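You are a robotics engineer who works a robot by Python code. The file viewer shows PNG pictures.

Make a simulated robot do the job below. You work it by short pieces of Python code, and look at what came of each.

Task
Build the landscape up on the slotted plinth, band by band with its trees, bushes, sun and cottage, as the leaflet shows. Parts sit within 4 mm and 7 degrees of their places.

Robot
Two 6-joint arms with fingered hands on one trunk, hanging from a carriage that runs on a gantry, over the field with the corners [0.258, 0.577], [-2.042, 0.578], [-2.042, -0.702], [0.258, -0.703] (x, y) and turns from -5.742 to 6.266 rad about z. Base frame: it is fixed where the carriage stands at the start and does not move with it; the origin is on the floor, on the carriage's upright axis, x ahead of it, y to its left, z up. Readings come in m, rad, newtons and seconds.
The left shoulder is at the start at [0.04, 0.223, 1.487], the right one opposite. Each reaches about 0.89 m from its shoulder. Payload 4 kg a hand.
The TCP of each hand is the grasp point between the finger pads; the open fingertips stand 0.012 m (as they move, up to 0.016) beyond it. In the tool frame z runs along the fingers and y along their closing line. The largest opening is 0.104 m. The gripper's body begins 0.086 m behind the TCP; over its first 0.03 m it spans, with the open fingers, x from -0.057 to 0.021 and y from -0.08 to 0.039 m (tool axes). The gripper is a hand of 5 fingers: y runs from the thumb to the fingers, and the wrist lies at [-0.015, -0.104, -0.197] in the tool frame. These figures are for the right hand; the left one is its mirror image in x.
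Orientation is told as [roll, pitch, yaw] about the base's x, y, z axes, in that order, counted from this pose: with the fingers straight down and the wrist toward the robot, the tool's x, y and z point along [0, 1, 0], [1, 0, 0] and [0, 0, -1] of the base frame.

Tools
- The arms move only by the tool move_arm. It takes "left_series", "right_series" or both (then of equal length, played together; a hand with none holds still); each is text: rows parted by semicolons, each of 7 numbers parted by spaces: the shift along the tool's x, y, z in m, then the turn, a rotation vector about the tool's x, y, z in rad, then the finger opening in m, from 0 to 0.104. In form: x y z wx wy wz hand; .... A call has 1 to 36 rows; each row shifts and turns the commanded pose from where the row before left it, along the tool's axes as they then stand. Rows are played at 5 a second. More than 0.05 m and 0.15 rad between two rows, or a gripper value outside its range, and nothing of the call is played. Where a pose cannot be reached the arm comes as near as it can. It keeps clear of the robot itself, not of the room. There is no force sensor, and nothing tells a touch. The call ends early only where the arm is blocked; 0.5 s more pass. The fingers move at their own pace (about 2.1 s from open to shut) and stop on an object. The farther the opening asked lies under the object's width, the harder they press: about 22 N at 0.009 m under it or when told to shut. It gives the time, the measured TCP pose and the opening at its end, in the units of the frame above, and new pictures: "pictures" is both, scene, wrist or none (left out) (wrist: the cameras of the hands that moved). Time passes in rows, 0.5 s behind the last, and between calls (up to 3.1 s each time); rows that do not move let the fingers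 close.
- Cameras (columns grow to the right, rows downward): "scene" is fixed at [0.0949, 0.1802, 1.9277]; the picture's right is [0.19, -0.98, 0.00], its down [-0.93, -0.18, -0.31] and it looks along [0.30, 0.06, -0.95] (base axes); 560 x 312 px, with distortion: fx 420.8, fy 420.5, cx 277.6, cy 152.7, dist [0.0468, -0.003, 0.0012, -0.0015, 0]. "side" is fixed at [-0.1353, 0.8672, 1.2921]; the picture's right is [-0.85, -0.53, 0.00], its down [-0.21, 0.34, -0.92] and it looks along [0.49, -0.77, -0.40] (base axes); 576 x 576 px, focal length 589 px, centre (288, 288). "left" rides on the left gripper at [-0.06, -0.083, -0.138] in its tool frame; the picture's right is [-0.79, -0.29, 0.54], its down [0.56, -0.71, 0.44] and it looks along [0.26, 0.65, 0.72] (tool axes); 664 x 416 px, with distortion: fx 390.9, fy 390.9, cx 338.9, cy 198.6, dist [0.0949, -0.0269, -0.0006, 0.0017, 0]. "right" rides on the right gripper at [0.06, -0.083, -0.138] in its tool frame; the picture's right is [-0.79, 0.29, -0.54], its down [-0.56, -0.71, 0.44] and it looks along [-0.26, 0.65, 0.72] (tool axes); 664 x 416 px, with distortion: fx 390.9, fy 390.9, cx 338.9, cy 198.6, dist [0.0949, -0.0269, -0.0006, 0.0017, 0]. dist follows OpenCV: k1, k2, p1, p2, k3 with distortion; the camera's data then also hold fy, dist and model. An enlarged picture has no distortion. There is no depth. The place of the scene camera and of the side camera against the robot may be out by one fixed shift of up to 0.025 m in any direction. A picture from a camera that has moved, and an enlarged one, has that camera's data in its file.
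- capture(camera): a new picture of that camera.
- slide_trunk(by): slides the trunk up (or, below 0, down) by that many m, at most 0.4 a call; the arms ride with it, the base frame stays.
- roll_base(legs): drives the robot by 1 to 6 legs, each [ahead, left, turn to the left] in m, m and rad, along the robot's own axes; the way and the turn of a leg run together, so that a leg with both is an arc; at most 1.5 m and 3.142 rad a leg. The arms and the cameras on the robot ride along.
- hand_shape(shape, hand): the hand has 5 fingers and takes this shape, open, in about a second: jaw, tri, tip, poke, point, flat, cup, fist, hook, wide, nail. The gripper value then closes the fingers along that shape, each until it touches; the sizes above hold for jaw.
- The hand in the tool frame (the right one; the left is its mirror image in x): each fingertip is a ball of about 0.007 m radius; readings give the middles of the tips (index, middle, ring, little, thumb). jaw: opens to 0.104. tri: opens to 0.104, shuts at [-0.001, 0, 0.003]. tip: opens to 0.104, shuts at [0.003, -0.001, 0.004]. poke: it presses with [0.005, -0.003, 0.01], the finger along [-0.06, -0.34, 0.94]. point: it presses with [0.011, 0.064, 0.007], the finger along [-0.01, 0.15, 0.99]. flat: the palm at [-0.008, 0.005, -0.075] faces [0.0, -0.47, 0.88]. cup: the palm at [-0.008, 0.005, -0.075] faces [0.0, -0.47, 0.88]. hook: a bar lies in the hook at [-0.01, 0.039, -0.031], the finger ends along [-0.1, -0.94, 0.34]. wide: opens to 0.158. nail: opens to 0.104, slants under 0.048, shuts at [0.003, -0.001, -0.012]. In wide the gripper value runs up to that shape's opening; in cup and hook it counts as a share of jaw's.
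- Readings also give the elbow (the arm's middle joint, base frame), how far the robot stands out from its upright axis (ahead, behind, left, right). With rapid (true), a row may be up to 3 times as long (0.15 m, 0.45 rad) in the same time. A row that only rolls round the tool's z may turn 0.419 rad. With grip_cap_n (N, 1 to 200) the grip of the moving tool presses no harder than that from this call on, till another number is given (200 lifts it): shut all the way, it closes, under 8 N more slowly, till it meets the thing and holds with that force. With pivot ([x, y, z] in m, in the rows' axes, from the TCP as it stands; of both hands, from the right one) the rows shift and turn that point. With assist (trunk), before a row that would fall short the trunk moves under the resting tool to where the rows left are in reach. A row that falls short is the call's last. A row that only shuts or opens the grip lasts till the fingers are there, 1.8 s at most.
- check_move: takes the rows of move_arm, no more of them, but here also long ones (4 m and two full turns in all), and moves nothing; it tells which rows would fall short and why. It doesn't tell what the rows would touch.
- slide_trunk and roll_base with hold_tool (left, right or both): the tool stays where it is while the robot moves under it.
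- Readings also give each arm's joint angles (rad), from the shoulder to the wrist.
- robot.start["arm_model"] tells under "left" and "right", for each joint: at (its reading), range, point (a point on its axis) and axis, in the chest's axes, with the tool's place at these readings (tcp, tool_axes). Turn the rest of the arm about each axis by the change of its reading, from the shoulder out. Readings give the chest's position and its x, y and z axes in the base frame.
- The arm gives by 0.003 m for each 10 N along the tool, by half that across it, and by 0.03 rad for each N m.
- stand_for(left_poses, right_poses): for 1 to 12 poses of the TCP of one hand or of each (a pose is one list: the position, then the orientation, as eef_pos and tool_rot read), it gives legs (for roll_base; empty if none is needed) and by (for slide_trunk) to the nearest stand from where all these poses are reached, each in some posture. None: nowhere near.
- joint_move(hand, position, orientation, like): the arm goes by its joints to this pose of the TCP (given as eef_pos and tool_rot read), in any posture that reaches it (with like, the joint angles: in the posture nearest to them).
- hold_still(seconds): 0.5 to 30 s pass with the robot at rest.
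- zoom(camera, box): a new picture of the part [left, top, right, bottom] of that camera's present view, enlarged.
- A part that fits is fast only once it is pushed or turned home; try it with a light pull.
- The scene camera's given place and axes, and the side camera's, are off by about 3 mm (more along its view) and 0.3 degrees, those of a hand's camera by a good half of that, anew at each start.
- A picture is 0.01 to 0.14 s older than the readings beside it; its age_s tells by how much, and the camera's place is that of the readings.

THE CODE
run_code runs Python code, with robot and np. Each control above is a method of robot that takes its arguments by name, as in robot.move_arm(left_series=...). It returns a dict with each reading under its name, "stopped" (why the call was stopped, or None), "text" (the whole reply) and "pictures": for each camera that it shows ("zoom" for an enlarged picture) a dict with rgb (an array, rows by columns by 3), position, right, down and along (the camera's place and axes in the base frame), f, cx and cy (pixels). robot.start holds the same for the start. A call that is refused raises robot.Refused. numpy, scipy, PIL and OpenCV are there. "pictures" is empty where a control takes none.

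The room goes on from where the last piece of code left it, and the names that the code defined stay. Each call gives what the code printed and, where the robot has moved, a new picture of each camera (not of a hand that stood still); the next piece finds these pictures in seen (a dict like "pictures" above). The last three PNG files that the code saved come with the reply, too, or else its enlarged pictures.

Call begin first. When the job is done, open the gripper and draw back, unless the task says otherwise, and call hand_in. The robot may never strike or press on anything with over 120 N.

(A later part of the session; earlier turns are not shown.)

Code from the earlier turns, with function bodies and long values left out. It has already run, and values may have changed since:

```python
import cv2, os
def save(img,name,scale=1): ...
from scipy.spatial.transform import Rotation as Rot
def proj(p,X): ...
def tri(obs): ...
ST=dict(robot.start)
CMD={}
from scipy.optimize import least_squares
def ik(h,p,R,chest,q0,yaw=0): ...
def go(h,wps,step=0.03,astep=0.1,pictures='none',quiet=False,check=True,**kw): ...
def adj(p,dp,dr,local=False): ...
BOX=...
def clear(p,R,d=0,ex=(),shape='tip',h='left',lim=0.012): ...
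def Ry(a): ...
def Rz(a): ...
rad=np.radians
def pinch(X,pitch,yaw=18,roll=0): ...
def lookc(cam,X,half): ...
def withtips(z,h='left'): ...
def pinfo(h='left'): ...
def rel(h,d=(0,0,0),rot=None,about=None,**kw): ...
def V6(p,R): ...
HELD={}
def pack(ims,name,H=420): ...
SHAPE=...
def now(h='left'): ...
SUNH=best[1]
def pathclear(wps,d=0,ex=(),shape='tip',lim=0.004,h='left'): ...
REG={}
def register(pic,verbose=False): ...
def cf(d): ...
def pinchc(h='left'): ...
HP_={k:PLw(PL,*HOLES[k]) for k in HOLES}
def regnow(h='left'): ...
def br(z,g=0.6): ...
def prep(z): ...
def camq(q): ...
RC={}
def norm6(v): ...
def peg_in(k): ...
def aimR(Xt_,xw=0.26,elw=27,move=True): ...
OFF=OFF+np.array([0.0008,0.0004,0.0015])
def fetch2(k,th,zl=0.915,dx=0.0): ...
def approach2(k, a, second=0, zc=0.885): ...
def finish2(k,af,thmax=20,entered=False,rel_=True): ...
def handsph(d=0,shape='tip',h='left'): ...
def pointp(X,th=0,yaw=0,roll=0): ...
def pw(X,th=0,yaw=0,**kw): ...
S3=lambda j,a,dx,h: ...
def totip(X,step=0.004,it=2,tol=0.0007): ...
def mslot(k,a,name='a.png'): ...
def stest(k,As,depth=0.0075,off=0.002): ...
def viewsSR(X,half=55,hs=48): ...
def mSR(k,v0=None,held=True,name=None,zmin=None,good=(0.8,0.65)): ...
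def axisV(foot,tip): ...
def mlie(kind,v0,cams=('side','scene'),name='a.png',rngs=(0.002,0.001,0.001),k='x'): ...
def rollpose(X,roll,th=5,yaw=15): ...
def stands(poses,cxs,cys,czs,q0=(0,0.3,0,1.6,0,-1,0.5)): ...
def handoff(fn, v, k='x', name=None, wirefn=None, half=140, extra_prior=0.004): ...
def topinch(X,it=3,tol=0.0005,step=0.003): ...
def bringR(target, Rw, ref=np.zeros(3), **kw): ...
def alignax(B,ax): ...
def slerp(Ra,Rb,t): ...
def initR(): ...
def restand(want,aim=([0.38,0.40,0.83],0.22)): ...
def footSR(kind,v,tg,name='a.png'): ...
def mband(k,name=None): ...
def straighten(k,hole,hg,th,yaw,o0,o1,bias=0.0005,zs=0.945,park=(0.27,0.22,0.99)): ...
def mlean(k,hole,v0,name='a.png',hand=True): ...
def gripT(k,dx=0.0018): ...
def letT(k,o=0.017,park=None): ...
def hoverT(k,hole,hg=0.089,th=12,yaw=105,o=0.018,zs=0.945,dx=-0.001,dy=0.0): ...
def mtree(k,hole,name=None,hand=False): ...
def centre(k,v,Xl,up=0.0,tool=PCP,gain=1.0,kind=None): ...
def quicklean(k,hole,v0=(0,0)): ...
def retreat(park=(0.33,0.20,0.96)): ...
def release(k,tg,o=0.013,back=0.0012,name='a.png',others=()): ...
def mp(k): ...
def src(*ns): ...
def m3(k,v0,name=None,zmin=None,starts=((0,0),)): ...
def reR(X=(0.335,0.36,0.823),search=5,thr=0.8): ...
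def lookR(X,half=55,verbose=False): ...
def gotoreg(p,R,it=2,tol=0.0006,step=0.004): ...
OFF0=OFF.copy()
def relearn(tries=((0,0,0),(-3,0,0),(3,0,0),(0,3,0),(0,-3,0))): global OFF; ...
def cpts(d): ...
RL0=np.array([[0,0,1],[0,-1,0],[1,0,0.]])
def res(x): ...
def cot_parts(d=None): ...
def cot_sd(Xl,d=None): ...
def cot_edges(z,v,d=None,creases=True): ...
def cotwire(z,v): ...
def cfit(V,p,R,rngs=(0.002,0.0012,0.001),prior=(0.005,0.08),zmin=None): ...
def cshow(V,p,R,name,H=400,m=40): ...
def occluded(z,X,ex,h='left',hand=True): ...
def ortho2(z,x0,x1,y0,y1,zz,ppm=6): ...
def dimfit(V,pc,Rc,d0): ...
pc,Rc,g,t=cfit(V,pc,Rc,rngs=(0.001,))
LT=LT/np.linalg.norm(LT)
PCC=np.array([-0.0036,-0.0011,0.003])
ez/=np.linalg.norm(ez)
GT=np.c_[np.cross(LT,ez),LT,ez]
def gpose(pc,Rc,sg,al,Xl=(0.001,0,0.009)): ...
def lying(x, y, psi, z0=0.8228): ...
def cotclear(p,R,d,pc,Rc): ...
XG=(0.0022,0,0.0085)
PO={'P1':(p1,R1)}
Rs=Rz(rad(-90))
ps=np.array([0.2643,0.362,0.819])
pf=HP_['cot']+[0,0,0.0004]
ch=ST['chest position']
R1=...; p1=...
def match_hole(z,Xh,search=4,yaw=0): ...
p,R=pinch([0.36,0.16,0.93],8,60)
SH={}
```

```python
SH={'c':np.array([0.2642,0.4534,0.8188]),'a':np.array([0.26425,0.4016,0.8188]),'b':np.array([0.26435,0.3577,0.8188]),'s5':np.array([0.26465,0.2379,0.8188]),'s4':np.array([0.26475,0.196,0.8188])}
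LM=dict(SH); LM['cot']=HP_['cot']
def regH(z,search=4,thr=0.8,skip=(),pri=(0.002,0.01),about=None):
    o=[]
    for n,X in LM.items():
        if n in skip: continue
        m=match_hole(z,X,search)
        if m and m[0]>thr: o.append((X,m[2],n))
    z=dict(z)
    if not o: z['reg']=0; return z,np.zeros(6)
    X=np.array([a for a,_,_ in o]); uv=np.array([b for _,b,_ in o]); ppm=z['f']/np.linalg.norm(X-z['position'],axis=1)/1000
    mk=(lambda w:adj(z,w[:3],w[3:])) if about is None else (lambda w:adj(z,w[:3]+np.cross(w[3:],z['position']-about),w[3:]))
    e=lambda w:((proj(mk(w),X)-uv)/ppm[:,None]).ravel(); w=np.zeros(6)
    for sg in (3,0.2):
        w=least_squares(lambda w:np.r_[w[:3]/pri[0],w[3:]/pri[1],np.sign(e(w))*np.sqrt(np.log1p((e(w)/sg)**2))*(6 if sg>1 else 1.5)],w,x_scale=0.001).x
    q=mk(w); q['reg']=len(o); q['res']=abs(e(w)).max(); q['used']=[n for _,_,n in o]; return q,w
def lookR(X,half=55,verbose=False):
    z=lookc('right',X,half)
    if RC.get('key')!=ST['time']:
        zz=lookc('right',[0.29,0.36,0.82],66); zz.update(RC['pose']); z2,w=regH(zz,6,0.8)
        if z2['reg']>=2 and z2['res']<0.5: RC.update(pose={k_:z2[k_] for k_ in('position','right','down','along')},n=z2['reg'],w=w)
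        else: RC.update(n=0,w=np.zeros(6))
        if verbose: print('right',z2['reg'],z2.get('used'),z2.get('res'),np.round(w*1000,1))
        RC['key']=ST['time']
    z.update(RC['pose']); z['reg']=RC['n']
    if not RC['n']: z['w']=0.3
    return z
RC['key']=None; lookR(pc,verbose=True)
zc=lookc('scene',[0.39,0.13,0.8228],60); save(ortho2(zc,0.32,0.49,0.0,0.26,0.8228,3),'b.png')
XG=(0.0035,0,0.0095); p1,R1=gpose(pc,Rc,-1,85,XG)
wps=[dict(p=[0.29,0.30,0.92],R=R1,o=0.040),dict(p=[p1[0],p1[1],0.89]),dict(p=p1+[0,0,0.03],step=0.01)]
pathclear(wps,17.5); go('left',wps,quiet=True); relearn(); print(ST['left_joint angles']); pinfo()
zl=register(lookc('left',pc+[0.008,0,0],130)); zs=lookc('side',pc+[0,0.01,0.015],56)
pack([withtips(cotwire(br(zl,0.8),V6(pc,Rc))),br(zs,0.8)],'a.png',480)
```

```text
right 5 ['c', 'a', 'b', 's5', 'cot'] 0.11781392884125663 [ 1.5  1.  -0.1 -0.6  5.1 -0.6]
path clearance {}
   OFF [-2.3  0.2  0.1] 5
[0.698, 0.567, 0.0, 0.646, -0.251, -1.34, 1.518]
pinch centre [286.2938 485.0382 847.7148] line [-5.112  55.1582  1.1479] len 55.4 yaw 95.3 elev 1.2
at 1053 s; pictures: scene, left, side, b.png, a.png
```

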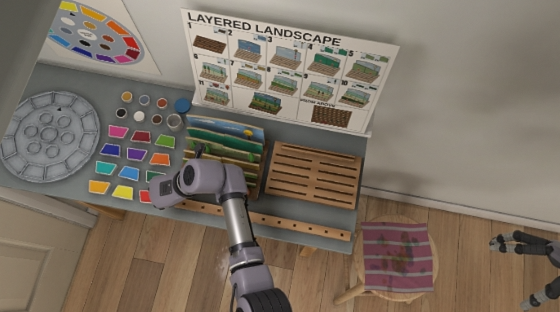

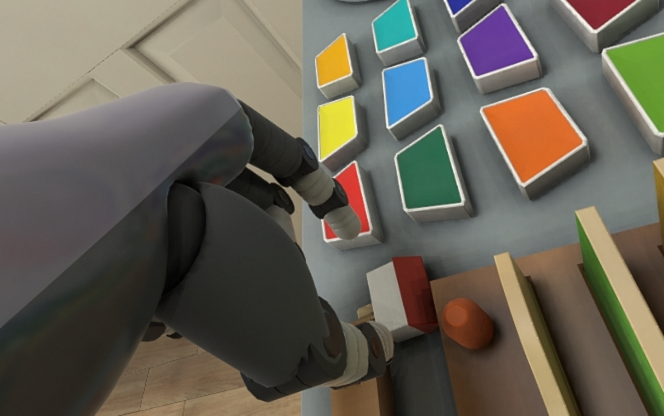

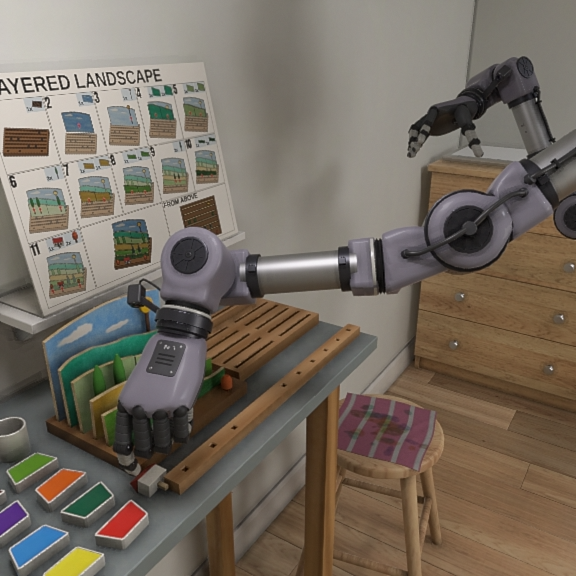

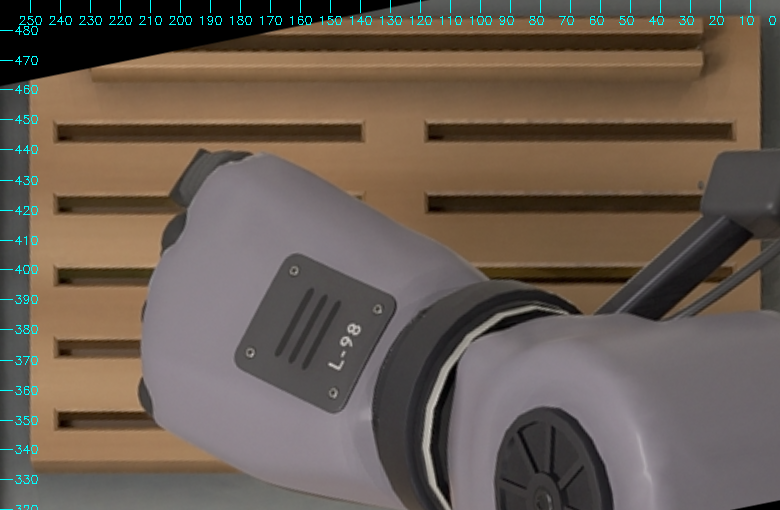

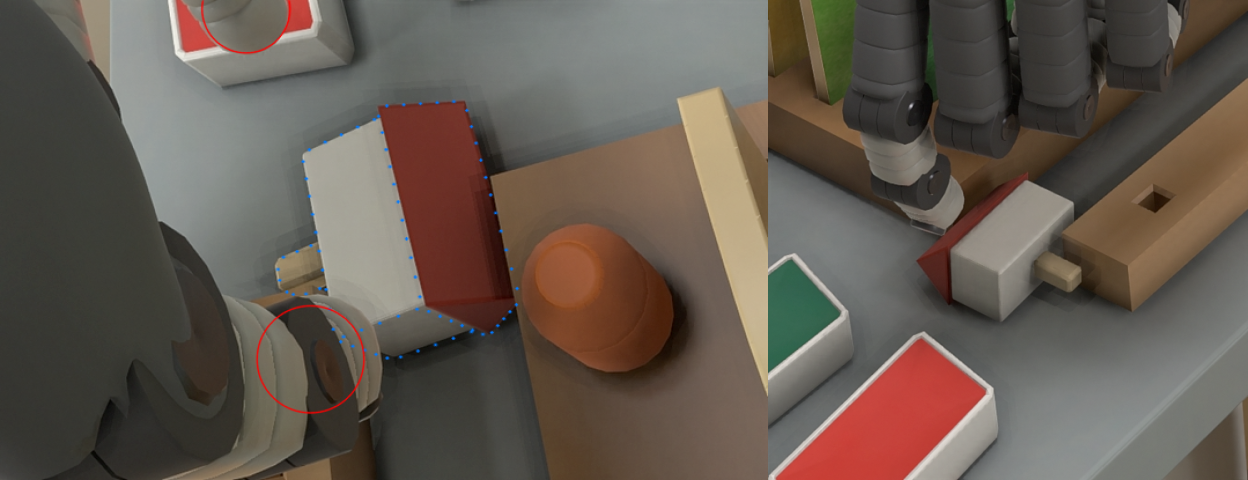

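```python
def cshift(pc,Rc,half=130,starts=((0,0,0),(2,0,0),(-2,0,0),(0,2,0),(0,-2,0))):
    # where the hand camera (at the model pose now()) sees the resting cottage: gives the model's error
    z=prep(lookc('left',pc+Rc@[0,0,0.008],half)); best=None
    for d0 in starts:
        try: p_,R_,g,t=cfit([z],pc+np.array(d0)/1000,Rc,(0.0025,0.0012,0.0008),prior=(0.004,0.002))
        except Exception: continue
        if best is None or g[0]>best[2]: best=(p_,R_,g[0],t[0])
        if best[2]>0.75*best[3]: break
    print('   seen shift',np.round((best[0]-pc)*1000,1),best[2:]); cfit([z],best[0],Rc,(0.0008,),prior=(0.0001,0.001))
    return best[0]-pc,z,best[2]/best[3]
def cgoto(p,pc,Rc,it=2,tol=0.0007,step=0.004):
    global OFF
    for i in range(it+1):
        d,z,q=cshift(pc,Rc)
        if q<0.5: print('poor'); return z,None
        OFF=OFF-d; REG.clear(); e=p-now()[0]; print('   hand err',np.round(-e*1000,1))
        if i==it or max(abs(e))<tol: z['position']=z['position']-d; return z,e
        go('left',rel('left',e*(1 if i==0 else 0.8),n=2,step=step),quiet=True,check=False)
z,e=cgoto(p1+[0,-0.001,0.010],pc,Rc,it=2); pinfo()
zs=lookc('side',pc+[0,0.01,0.01],48)
pack([withtips(cotwire(br(z,0.8),V6(pc,Rc))),br(zs,0.8)],'a.png',480)
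```

```text
seen shift [-0.4  1.  -1.9] (45, 60)
   hand err [-0.9 -0.2 23.6]
   seen shift [ 0.2 -0.1 -2.3] (42, 52)
   hand err [-0.4 -0.5  2.5]
   seen shift [-0.1  0.2  1.6] (43, 58)
   hand err [-0.2 -0.4  0.2]
pinch centre [287.4671 483.9065 826.1457] line [-5.1803 55.1525  1.1153] len 55.4 yaw 95.4 elev 1.2
at 1055 s; pictures: scene, left, side, a.png
```

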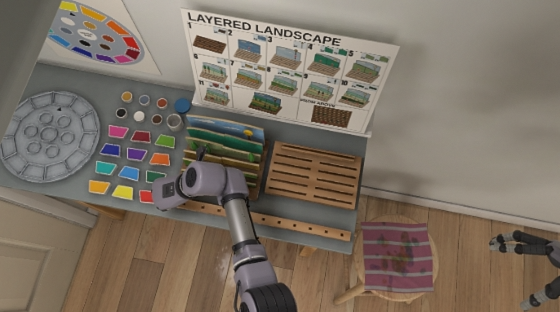

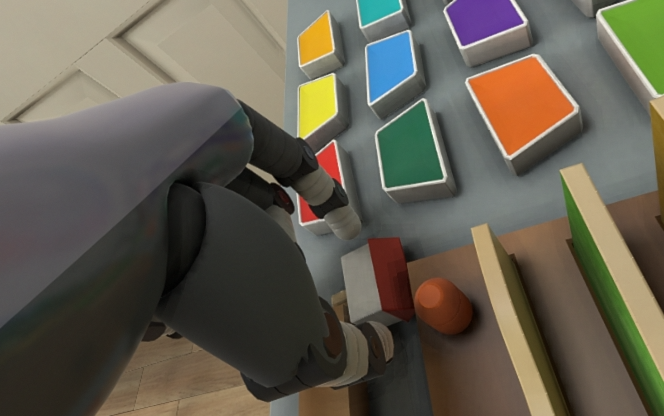

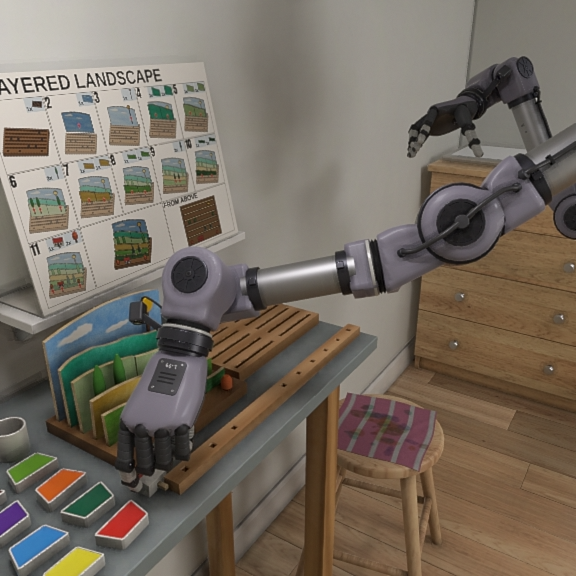

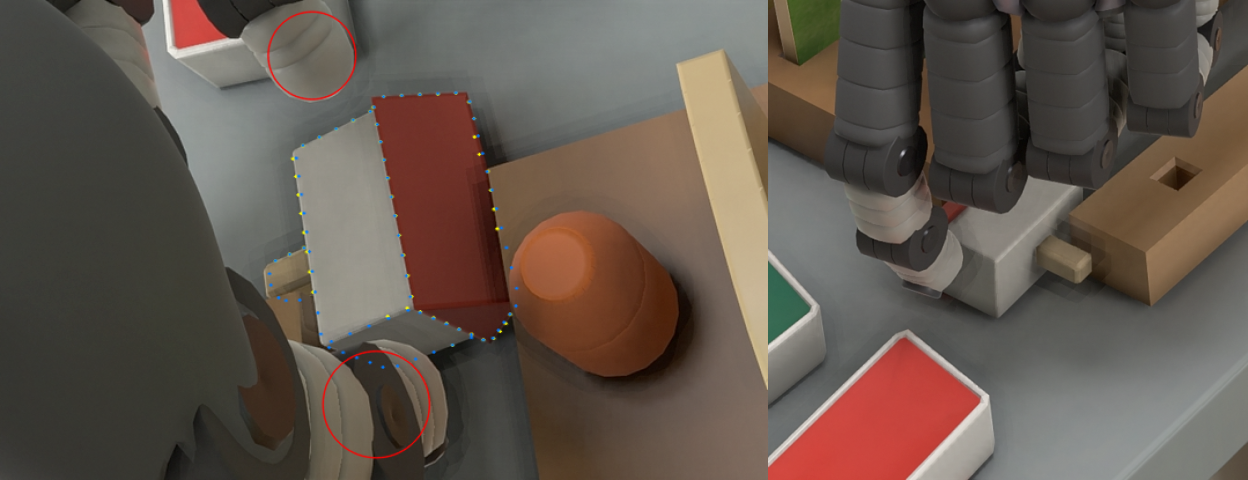

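```python
go('left',rel('left',(0.0003,0.0005,-0.010),step=0.003),quiet=True,check=False)
d,z,q=cshift(pc,Rc); pinfo(); print('by cam',(pinchc()-d)*1000,'want',(pc+Rc@XG)*1000)
p_,R_,n_=regnow(); print('by reg',(p_+R_@PCC)*1000,n_)
zs=lookc('side',pc+[0,0.01,0.01],48); zr=lookR(pc,55,True)
pack([withtips(cotwire(br(z,0.8),V6(pc+d,Rc))),withtips(br(zs,0.8))],'a.png',480); save(withtips(cotwire(br(zr,0.8),V6(pc,Rc)))['rgb'],'b.png')
```

```text
seen shift [ 1.  -0.   1.1] (43, 54)
pinch centre [287.721  483.9647 816.2951] line [-5.1478 55.156   1.0952] len 55.4 yaw 95.3 elev 1.1
by cam [286.73   483.9739 815.1961] want [288.0353 484.5958 816.3648]
reg 0 0 7 2 [-1.4  0.8 -2.6  0.4  0.3  0. ] med mm 0.06 [ 0.04 -0.06]
by reg [286.671  483.9992 814.1211] 5
right 5 ['c', 'a', 'b', 's5', 'cot'] 0.16286624787001408 [ 0.3  0.8  0.1  0.8  1.3 -0.7]
at 1056 s; pictures: scene, left, side, a.png, b.png
```

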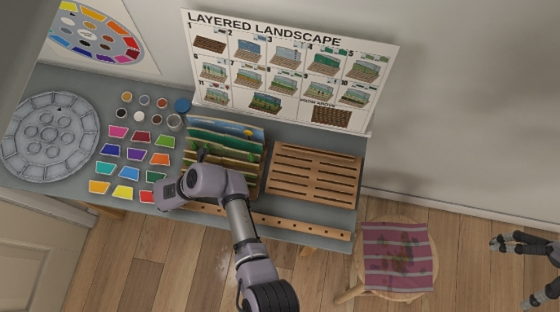

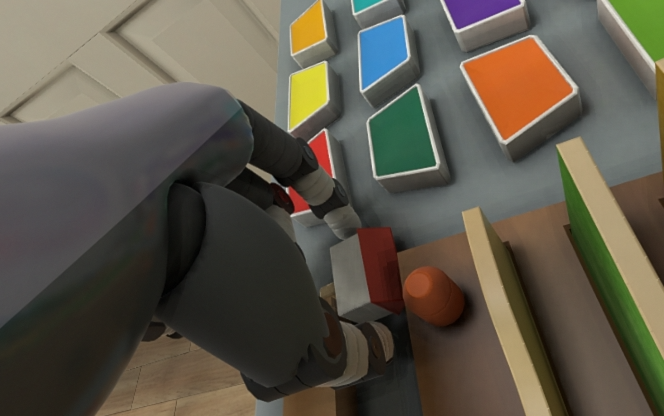

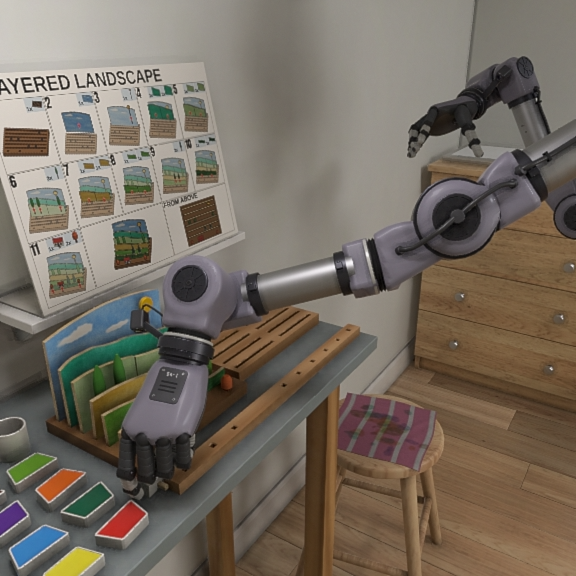

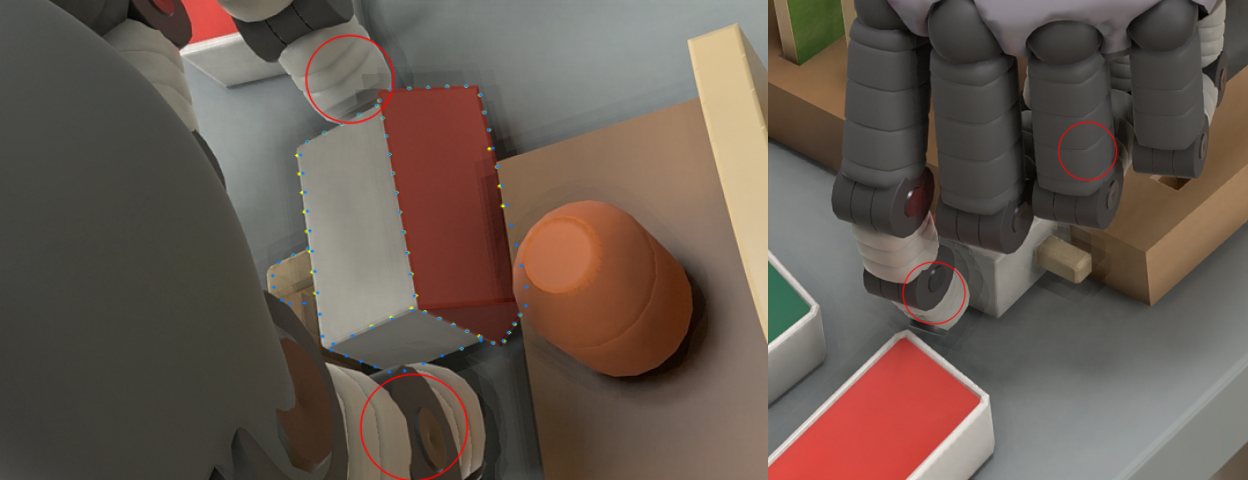

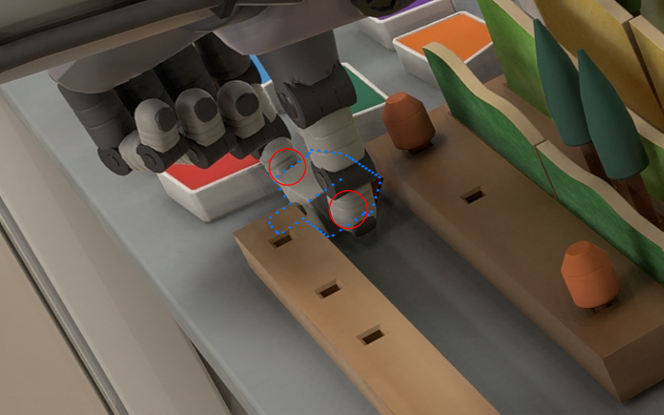

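```python
OFF=OFF+np.array([-0.001,0,-0.0018]); REG.clear()
CH={}
def cmark(pc,Rc):
    p,R=now(); CH.update(t=R.T@(pc-p),R=R.T@Rc,p=pc.copy(),Rw=Rc.copy(),c=(CMD['left']['p'].copy(),CMD['left']['R'].copy()))
def cpred():
    p,R=now(); return p+R@CH['t'],R@CH['R']
def cinhand(name=None,half=120):
    # pose in the tool frame from the hand camera alone
    pc,Rc=cpred(); z=prep(lookc('left',pc+Rc@[0,0,0.008],half)); best=None
    for d0 in((0,0,0),(1.5,0,0),(-1.5,0,0),(0,1.5,0),(0,-1.5,0),(0,0,1.5),(0,0,-1.5)):
        try: p_,R_,g,t=cfit([z],pc+np.array(d0)/1000,Rc,(0.002,0.0012,0.0008),prior=(0.002,0.06))
        except Exception: continue
        if best is None or g[0]>best[2]: best=(p_,R_,g[0],t[0])
        if best[2]>0.75*best[3]: break
    print('   inhand change mm',np.round((best[0]-pc)*1000,1),'deg',np.round(np.degrees(Rot.from_matrix(best[1]@Rc.T).as_rotvec()),1),best[2:])
    cfit([z],best[0],best[1],(0.0008,),prior=(0.0001,0.001)); return best[0],best[1],z,best[2]/best[3]
cmark(pc,Rc); HELD['k']=None
go('left',[dict(o=0.0,n=3)],grip_cap_n=7,quiet=True); pinfo(); print(ST['left_opening'])
a,B,z,q=cinhand()
go('left',[rel('left',(0.0007,0.0007,0.006),step=0.002),rel('left',(0.0007,0.0007,0.035),step=0.004)],quiet=True)
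a,B,z,q=cinhand(); pinfo()
zs=lookc('side',a+[0,0.0,0.0],48)
pack([withtips(cotwire(br(z,0.8),V6(a,B))),cotwire(br(zs,0.8),V6(a,B))],'a.png',480)
```

```text
pinch centre [285.5982 484.8104 813.767 ] line [-3.4837 41.0224  0.1014] len 41.2 yaw 94.9 elev 0.1
0.0291
   inhand change mm [-0.8 -0.2  1.4] deg [-0.4  1.9 -1.3] (33, 40)
   inhand change mm [-0.3 -0.3  0.4] deg [-0.7  0.9  0.3] (42, 43)
pinch centre [286.5969 485.2591 849.2658] line [-4.5158 42.423  -0.2979] len 42.7 yaw 96.1 elev -0.4
at 1060 s; pictures: scene, left, side, a.png
```

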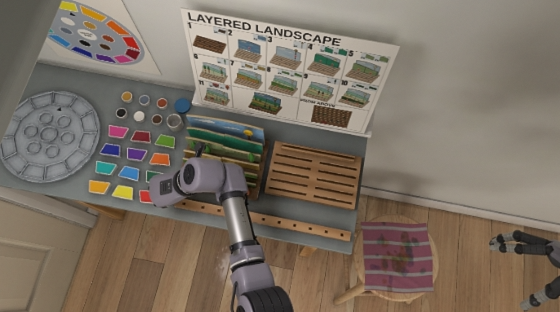

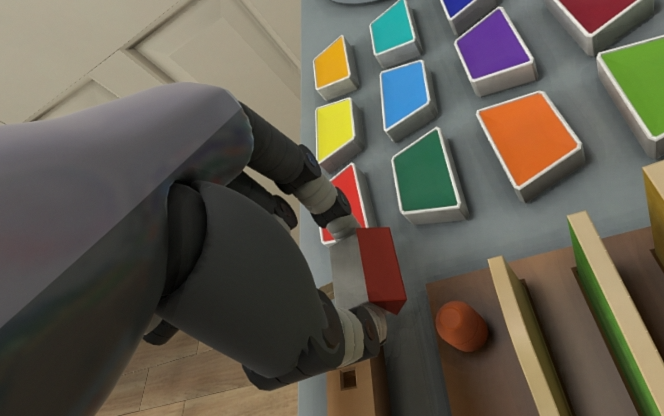

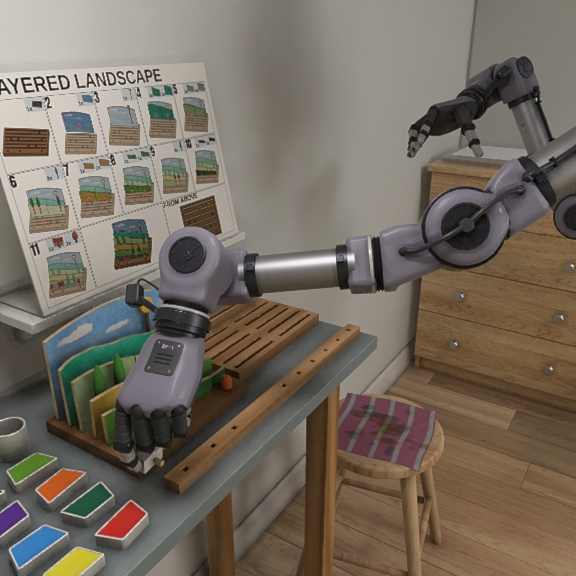

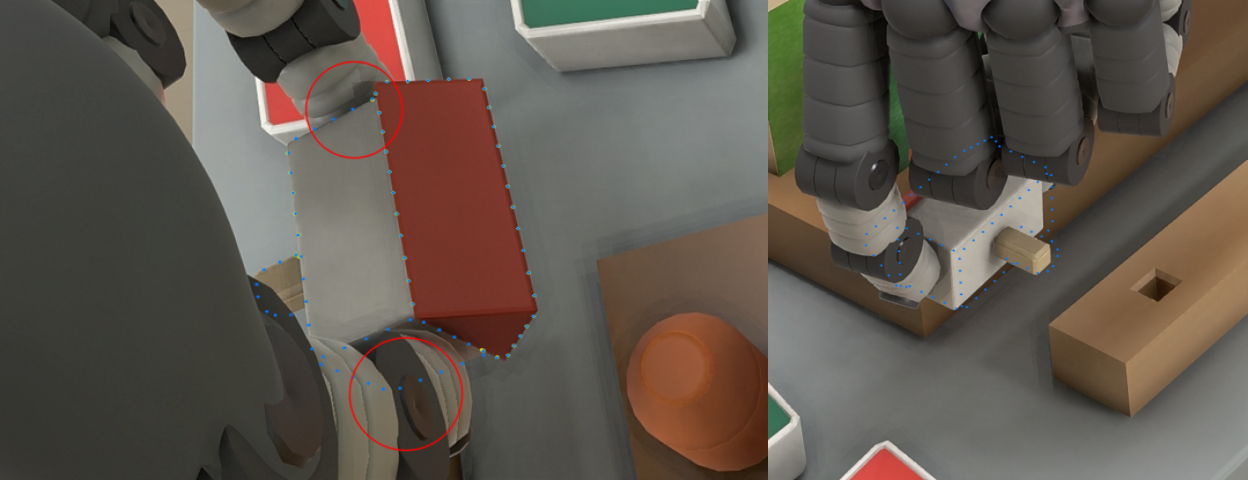

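```python
cmark(a,B)
def cbring(pt,Rt,**kw):
    cp,cR=CH['c']; Q=Rt@CH['Rw'].T; return dict(p=np.array(pt)+Q@(cp-CH['p']),R=Q@cR,**kw)
def cmeas(pc=None,Rc=None,cams=('side','right','scene'),name='a.png',zmin=None,hand=False,starts=((0,0,0),(2,0,0),(-2,0,0),(0,2,0),(0,-2,0),(0,0,2),(0,0,-2),(3,3,0),(-3,-3,0),(3,-3,0),(-3,3,0)),rprior=0.08):
    if pc is None: pc,Rc=cpred()
    c=pc+Rc@[0,0,0.008]; V=[prep(lookR(c) if k_=='right' else lookc(k_,c,48)) for k_ in cams]; best=None
    for d0 in starts:
        try: p_,R_,g,t=cfit(V,pc+np.array(d0)/1000,Rc,(0.002,0.0012,0.0008),prior=(0.005,rprior),zmin=zmin)
        except Exception: continue
        if best is None or sum(g)>sum(best[2]): best=(p_,R_,g,t)
        if sum(best[2])>0.72*sum(best[3]): break
    p_,R_,g,t=best; cfit(V,p_,R_,(0.0008,),prior=(0.0001,0.001),zmin=zmin); CH['q']=sum(g)/max(1,sum(t))
    print('cottage',np.round(p_*1000,2),'vs guess',np.round((p_-pc)*1000,1),np.round(np.degrees(Rot.from_matrix(R_@Rc.T).as_rotvec()),1),g,t)
    if name: cshow(V,p_,R_,name,400,25)
    return p_,R_
pl_,Rl_=lying(0.362,0.128,38); Rmid=Rz(rad(5))@Ry(rad(-5.6))@RL0
wps=[cbring([0.275,0.47,0.875],Rmid,step=0.015),cbring([0.275,0.36,0.88],Rmid),cbring([0.31,0.20,0.875],Rmid),cbring([0.345,0.13,0.87],Rz(rad(15))@Rmid),cbring(pl_+[0,0,0.03],Rl_),cbring(pl_+[0,0,0.012],Rl_,step=0.006),dict(n=2)]
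pathclear(wps,12.5,lim=0.015); go('left',wps,quiet=True); print(ST['left_joint angles'])
a,B,z,q=cinhand(); a,B=cmeas(a,B,rprior=0.03); print('err',(a-pl_)*1000,np.degrees(Rot.from_matrix(B@Rl_.T).as_rotvec()))
```

```text
path clearance {'leaflet': (12.2, 'cam'), 'rack': (11.0, 'thumb')}
[0.89, -0.033, 0.0, 0.552, -0.503, -1.936, 2.382]
   inhand change mm [-0.2 -0.1 -0.4] deg [ 0.1  0.1 -0.9] (37, 43)
cottage [355.65 123.48 843.9 ] vs guess [ 1.6  0.8 -0. ] [-0.1  0.9 -0.2] [42, 28, 0] [48, 39, 0]
err [ 0.708   0.9964 12.4036] [ 0.0515  0.7708 -1.4294]
at 1065 s; pictures: scene, left, side, a.png
```

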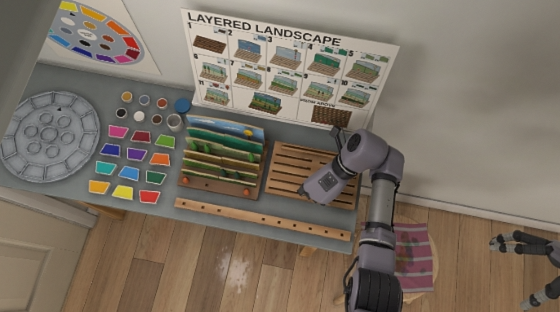

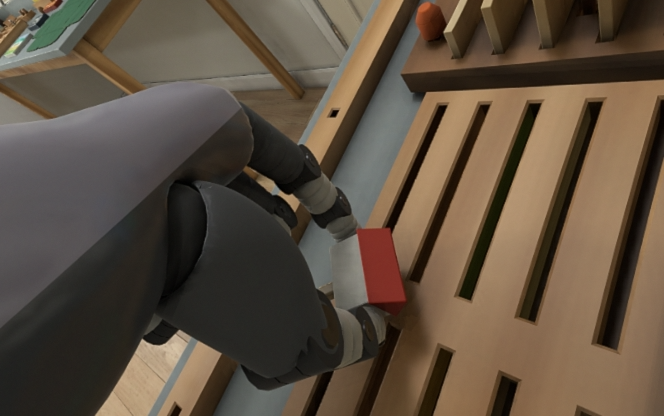

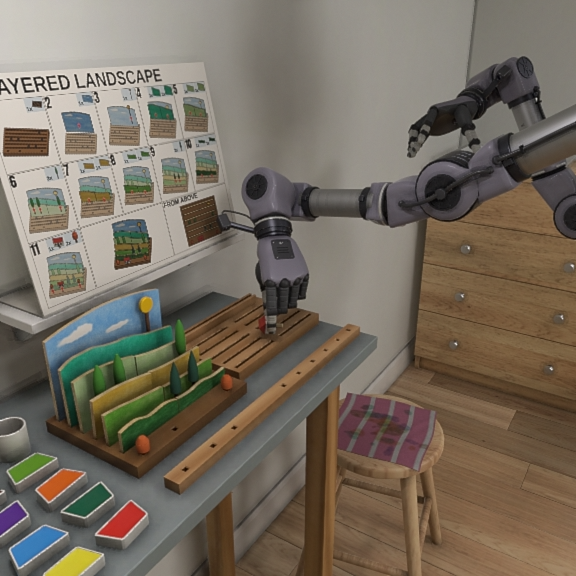

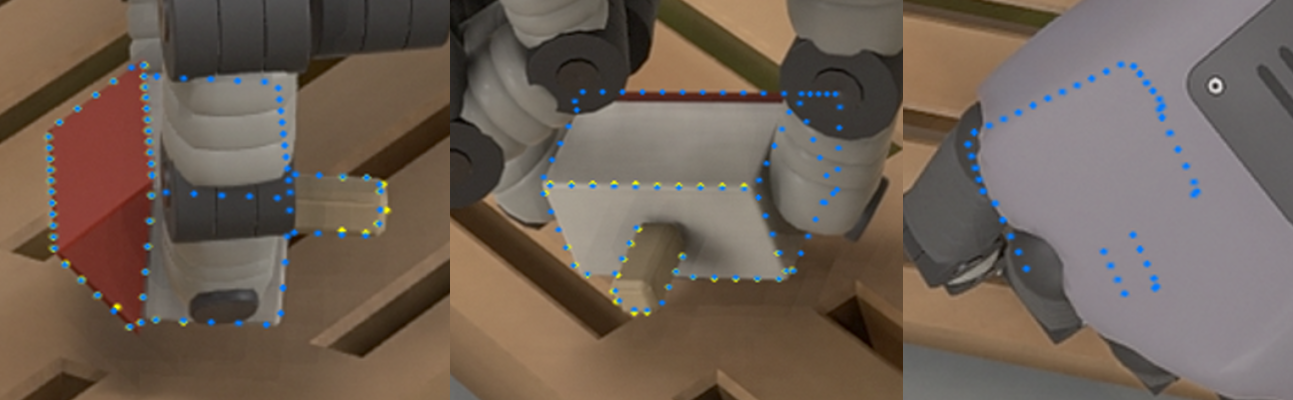

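```python
cmark(a,B)
go('left',rel('left',(0,0,-0.0108),step=0.003),quiet=True,check=False)
a,B=cmeas(cams=('side','right'),name=None,rprior=0.03); h=(a-pl_)[2]; print('h',h*1000)
if CH['q']>0.6 and h<0.004:
    if h>0.0008: go('left',rel('left',(0,0,-(h-0.0003)),step=0.002,n=2),quiet=True,check=False)
    a,B=cpred()
    go('left',[dict(o=0.042,n=3)],quiet=True,check=False)
    go('left',[rel('left',(0,0,0.025),step=0.005),rel('left',(-0.01,0.01,0.06),step=0.015)],quiet=True)
    pc,Rc=cmeas(np.r_[a[:2],pl_[2]],B); print(np.degrees(Rot.from_matrix(Rc@Rl_.T).as_rotvec()))
```

```text
cottage [354.94 124.46 833.73] vs guess [0.8 0.  1.6] [0.6 0.9 0.1] [42, 29] [47, 36]
h 2.229418623766133
left hand would fall short: row 7, 8 (row 7: joint 5 at its end (1 is at the shoulder); short by 0.013 m and 0.0 rad; the last pose is in reach with the trunk moved by 0.05 m; with assist the robot looks for a place from which the rows are in reach)
left fingertips at the last pose, as now bent (base frame): [[0.335, 0.159, 0.892], [0.346, 0.122, 0.942], [0.338, 0.108, 0.948], [0.329, 0.094, 0.955], [0.371, 0.116, 0.891]]
Traceback (most recent call last):
  File "code277", line 8, in <module>
    go('left',[rel('left',(0,0,0.025),step=0.005),rel('left',(-0.01,0.01,0.06),step=0.015)],quiet=True)
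    ~~^^^^^^^^^^^^^^^^^^^^^^^^^^^^^^^^^^^^^^^^^^^^^^^^^^^^^^^^^^^^^^^^^^^^^^^^^^^^^^^^^^^^^^^^^^^^^^^^^
  File "code12", line 11, in go
    raise RuntimeError('would fall short')
RuntimeError: would fall short
at 1069 s; pictures: scene, left, side, 3272_zoom.png, 3273_zoom.png, 3274_zoom.png
```

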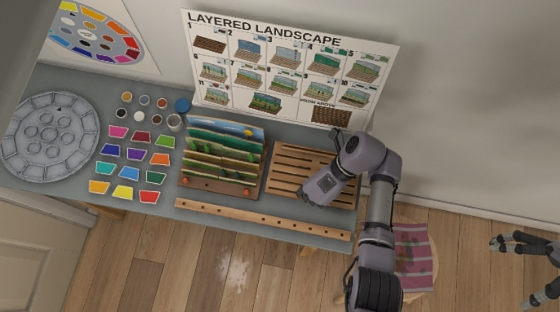

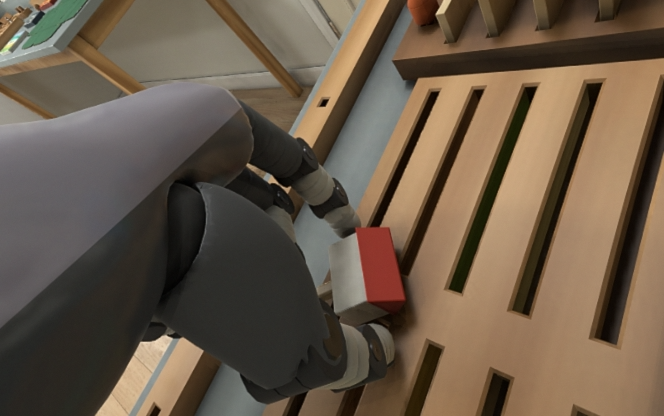

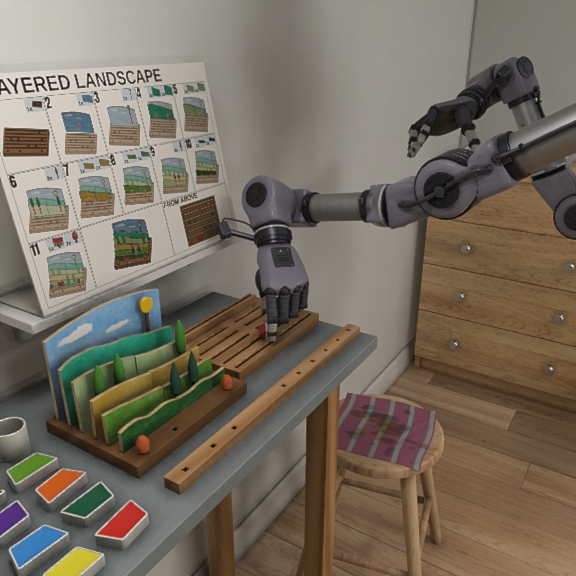

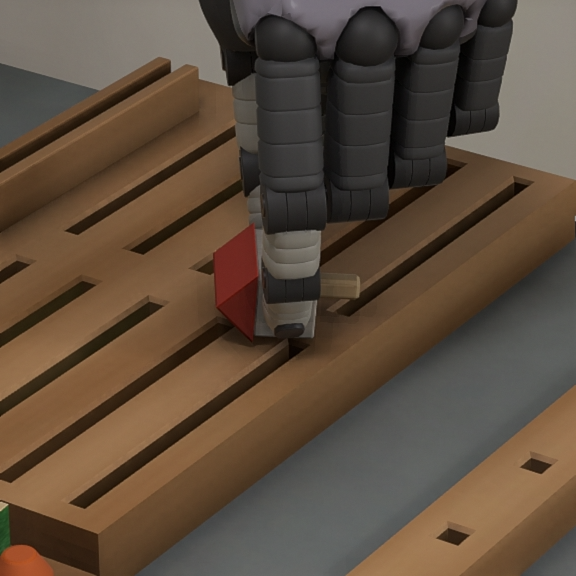

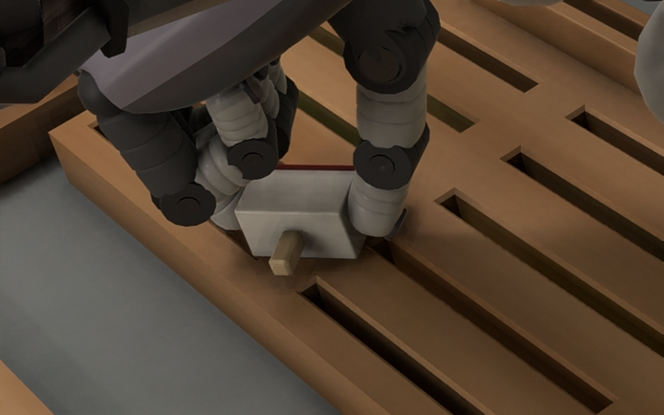

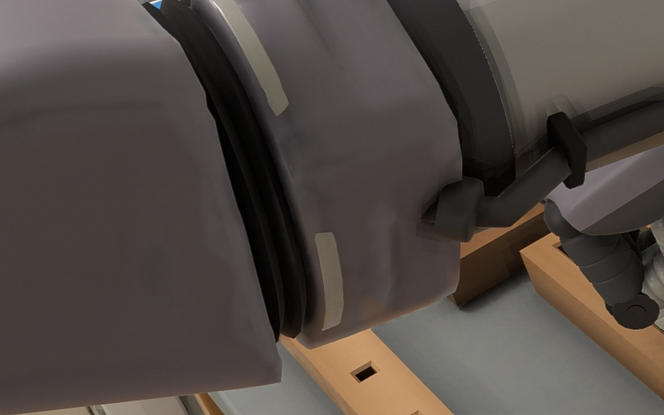

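```python
pcg,Rcg=np.r_[a[:2],pl_[2]],B
w1=rel('left',(0,0,0.030),step=0.005)
def pw2(X,th,yaw,**kw):
    p,R=pinch(X,th,yaw); return dict(p=p,R=R,**kw)
wps=[w1,pw2([0.355,0.14,0.872],4,110),pw2([0.35,0.16,0.895],4,60)]
pathclear(wps,19,lim=0.015); go('left',wps,quiet=True)
pc,Rc=cmeas(pcg,Rcg); print(np.degrees(Rot.from_matrix(Rc@Rl_.T).as_rotvec()), RC['n'])
```

```text
path clearance {'ledge': (12.7, 'cam'), 'rack': (3.0, 'thumb'), 'leaflet': (10.6, 'cam')}
cottage [354.92 124.58 831.72] vs guess [-0.4 -0.1  0.2] [-0.9 -0.5 -0.1] [68, 51, 0] [80, 77, 0]
[-0.8576  0.2712 -1.4581] 2
at 1073 s; pictures: scene, left, side, a.png
```

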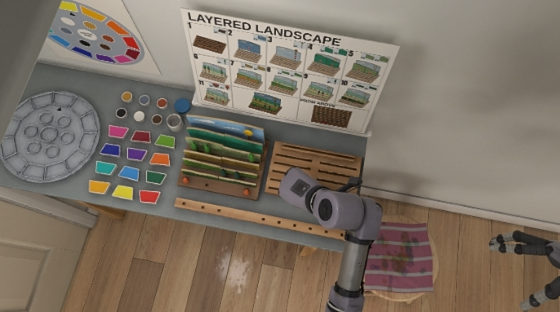

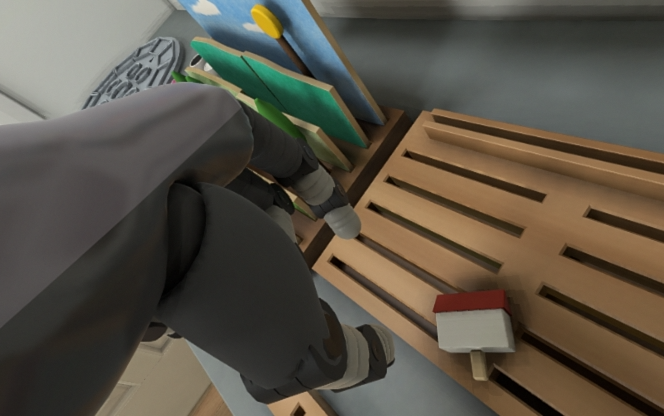

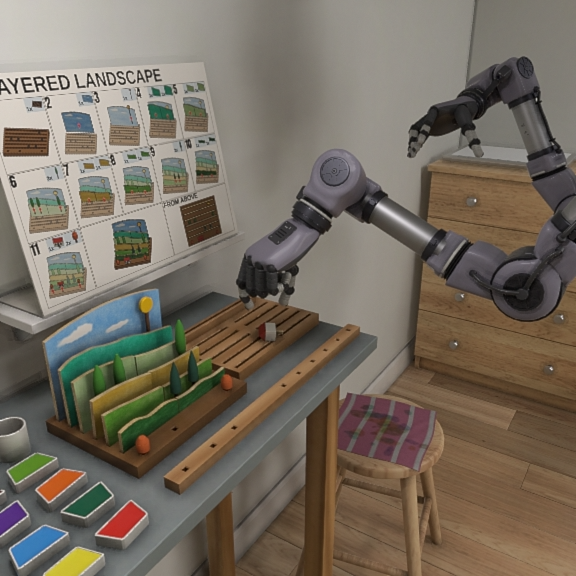

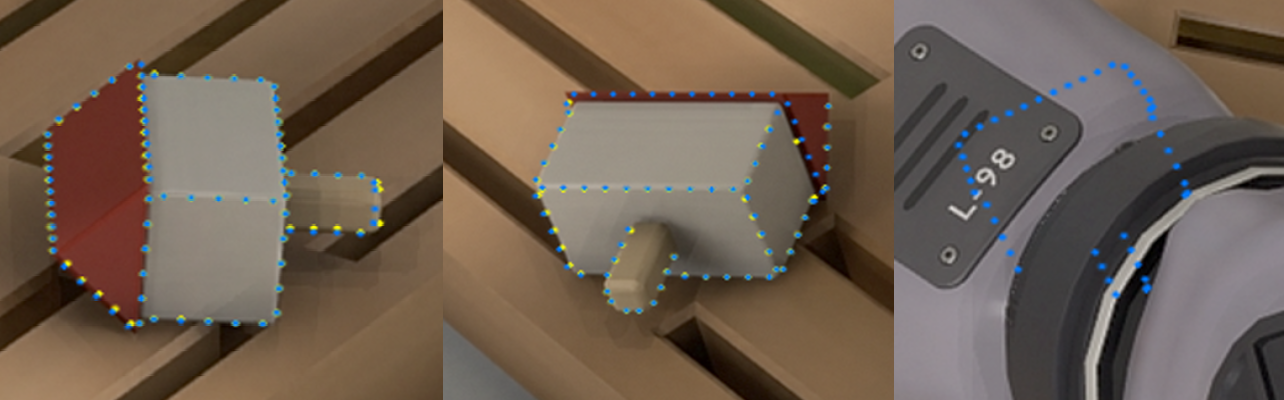

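```python
XG=(0.002,0,0.0095); ch=ST['chest position']
print({k_:SHAPE[k_][-1] for k_ in SHAPE},SUNH)
for al in(65,60,55):
    p2,R2=gpose(pc,Rc,1,al,XG); print(al,cf(clear(p2,R2,19,lim=0.04)),cotclear(p2,R2,19,pc,Rc),'wrist',np.round(p2+R2@[0.015,-0.104,-0.197],3))
    for dz in(0,0.04):
        q,e,m,sv=ik('left',p2+[0,0,dz],R2,ch,[0.6,0.4,0,1.0,1,-1.5,-0.6]); print('   ',np.round(q,2),round(e,4))
    for hn in('b','a','s5'):
        ps=SH[hn]+[0,0,0.0005]; c=gpose(ps,Rz(rad(-90)),1,al,XG); q,e,m,sv=ik('left',*c,ch,[0,0.45,0,1.4,-0.8,-0.8,0.4]); print('    I1',hn,np.round(q,2),round(e,4),cf(clear(*c,19,lim=0.02)))
```

```text
{'pop': (100.8, 1.5), 'fir': (79, 0.9), 'sun': (131, 2), 'bush': (34, 3.8)} 0.119
65 {'rack': (3.6, 'thumb'), 'table': (23.4, 'thumb')} (np.float64(2.8), 'thumb') wrist [0.349 0.261 1.018]
    [ 0.68  0.41  0.    0.99  1.02 -1.57 -0.81] 0.0
    [ 0.66  0.44  0.    1.12  1.05 -1.64 -0.7 ] 0.0
    I1 b [-0.05  0.41  0.    1.35 -1.08 -0.77  0.55] 0.0 {'bushB': (13.0, 'index'), 'plinth': (8.7, 'index'), 'strip': (10.1, 'thumb'), 'table': (11.9, 'cam')}
    I1 a [-0.04  0.5   0.    1.26 -1.05 -0.71  0.62] 0.0 {'plinth': (8.8, 'index'), 'strip': (10.2, 'thumb'), 'table': (11.9, 'cam')}
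    I1 s5 [-0.06  0.12  0.    1.47 -1.28 -0.85  0.43] 0.0 {'strip': (9.8, 'thumb'), 'table': (11.6, 'cam')}
60 {'rack': (3.7, 'thumb'), 'table': (23.5, 'thumb')} (np.float64(2.8), 'thumb') wrist [0.362 0.27  1.011]
    [ 0.78  0.4   0.    0.8   1.02 -1.6  -0.85] 0.0
    [ 0.74  0.43  0.    0.98  1.05 -1.68 -0.73] 0.0
    I1 b [-0.06  0.42  0.    1.4  -0.92 -0.77  0.47] 0.0 {'bushB': (16.1, 'index'), 'plinth': (9.4, 'index'), 'strip': (10.1, 'thumb'), 'table': (16.7, 'thumb')}
    I1 a [-0.05  0.51  0.    1.32 -0.88 -0.71  0.53] 0.0 {'plinth': (9.4, 'index'), 'strip': (10.2, 'thumb'), 'table': (16.7, 'thumb')}
    I1 s5 [-0.06  0.13  0.    1.52 -1.14 -0.86  0.36] 0.0 {'strip': (9.8, 'thumb'), 'table': (16.7, 'thumb')}
55 {'popC': (36.1, 'palm'), 'rack': (3.8, 'thumb'), 'table': (23.6, 'thumb')} (np.float64(2.8), 'thumb') wrist [0.374 0.279 1.003]
    [ 1.01  0.39  0.    0.35  0.96 -1.56 -1.01] 0.0007
    [ 0.84  0.42  0.    0.78  1.04 -1.71 -0.77] 0.0
    I1 b [-0.06  0.44  0.    1.46 -0.77 -0.79  0.41] 0.0 {'bushB': (19.6, 'index'), 'plinth': (9.7, 'index'), 'strip': (10.1, 'thumb'), 'table': (16.7, 'thumb')}
    I1 a [-0.05  0.53  0.    1.37 -0.72 -0.72  0.46] 0.0 {'plinth': (9.7, 'index'), 'strip': (10.2, 'thumb'), 'table': (16.7, 'thumb')}
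    I1 s5 [-0.06  0.14  0.    1.58 -1.   -0.88  0.29] 0.0 {'strip': (9.8, 'thumb'), 'table': (16.7, 'thumb')}
at 1073 s; pictures: none, as the robot has not moved
```

```python
AL=62; p2,R2=gpose(pc,Rc,1,AL,XG); OFF=OFF0.copy(); REG.clear()
wps=[pw2([0.355,0.13,0.895],4,10),dict(p=p2+[0,0,0.055],R=R2,o=0.044),dict(p=p2+[0,0,0.028],step=0.008),dict(n=2)]
pathclear(wps,20,lim=0.02); go('left',wps,quiet=True); print(ST['left_joint angles'])
d,z,q=cshift(pc,Rc,starts=((0,0,0),(3,0,0),(-3,0,0),(0,3,0),(0,-3,0),(3,3,0),(-3,-3,0),(3,-3,0),(-3,3,0))); pinfo()
zr=lookR(pc+[0,0,0.015],55)
pack([withtips(cotwire(br(z,0.8),V6(pc+d,Rc))),withtips(br(zr,0.8))],'a.png',440)
```

```text
path clearance {}
[0.714, 0.421, 0.0, 1.004, 1.038, -1.649, -0.742]
   seen shift [-0.2  1.4  1.1] (35, 37)
pinch centre [363.9361 128.1149 865.4179] line [ 37.9768 -45.3087  -0.3725] len 59.1 yaw -50.0 elev -0.4
at 1079 s; pictures: scene, left, side, a.png
```

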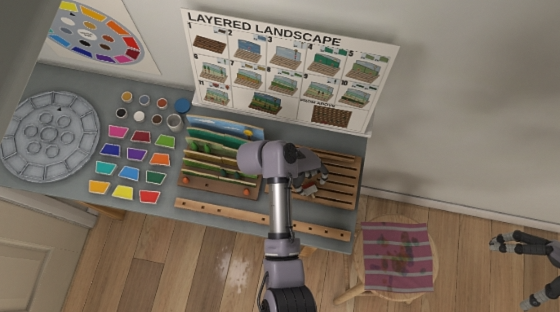

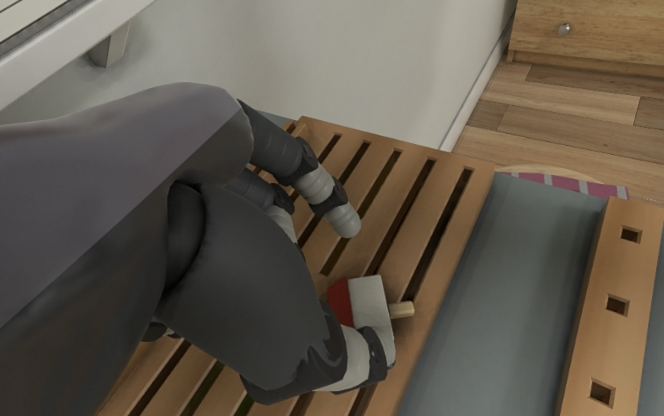

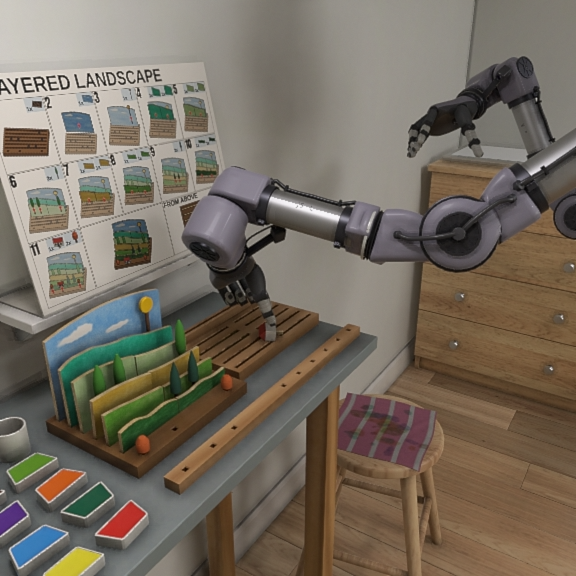

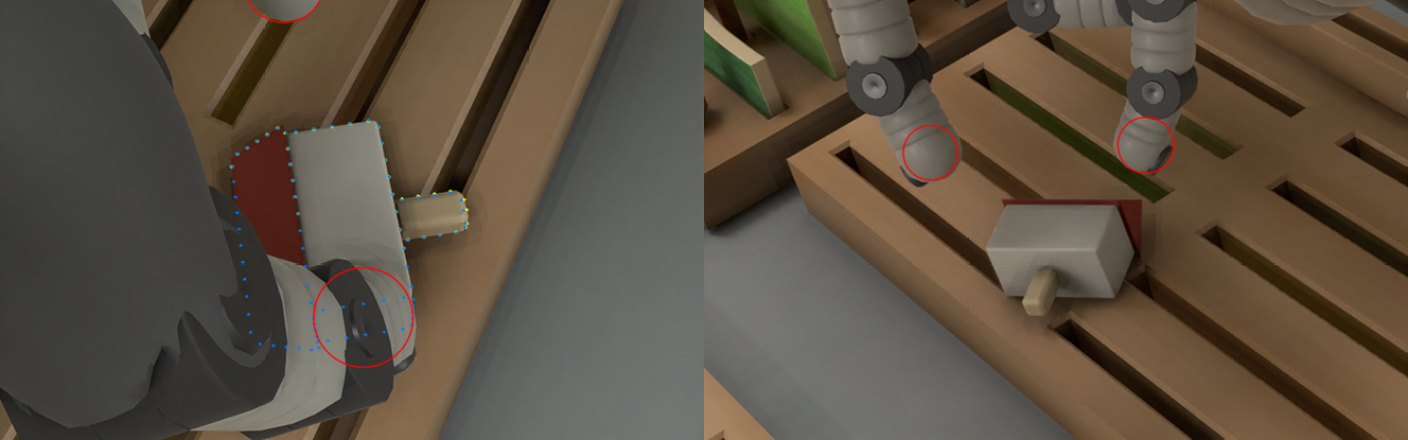

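```python
z,e=cgoto(p2+[0,0,0.010],pc,Rc,it=1)
z,e=cgoto(p2,pc,Rc,it=2); pinfo(); print('want',(pc+Rc@XG)*1000, 'local',(pinchc()-pc)@Rc*1000)
zr=lookR(pc+[0,0,0.005],45); zs=lookc('side',pc+[0,0,0.01],40)
pack([withtips(cotwire(br(z,0.8),V6(pc,Rc))),withtips(br(zr,0.8))],'a.png',440); save(withtips(br(zs,0.8))['rgb'],'b.png')
```

```text
seen shift [-0.2  1.4  1.1] (35, 37)
   hand err [ 2.3 -2.9 20. ]
   seen shift [ 0.3 -0.5 -1.1] (41, 48)
   hand err [-2.  -0.1  1.5]
   seen shift [ 0.  -0.  -0.1] (43, 48)
   hand err [-2.  -0.  11.7]
   seen shift [ 0.3  0.4 -0. ] (49, 54)
   hand err [ 0.4 -0.3  0.2]
pinch centre [362.2601 129.3865 834.4814] line [ 37.9332 -45.3457  -0.3048] len 59.1 yaw -50.1 elev -0.3
want [362.3748 130.1398 834.5163] local [2.0062 0.5366 8.9579]
at 1081 s; pictures: scene, left, side, a.png, b.png
```

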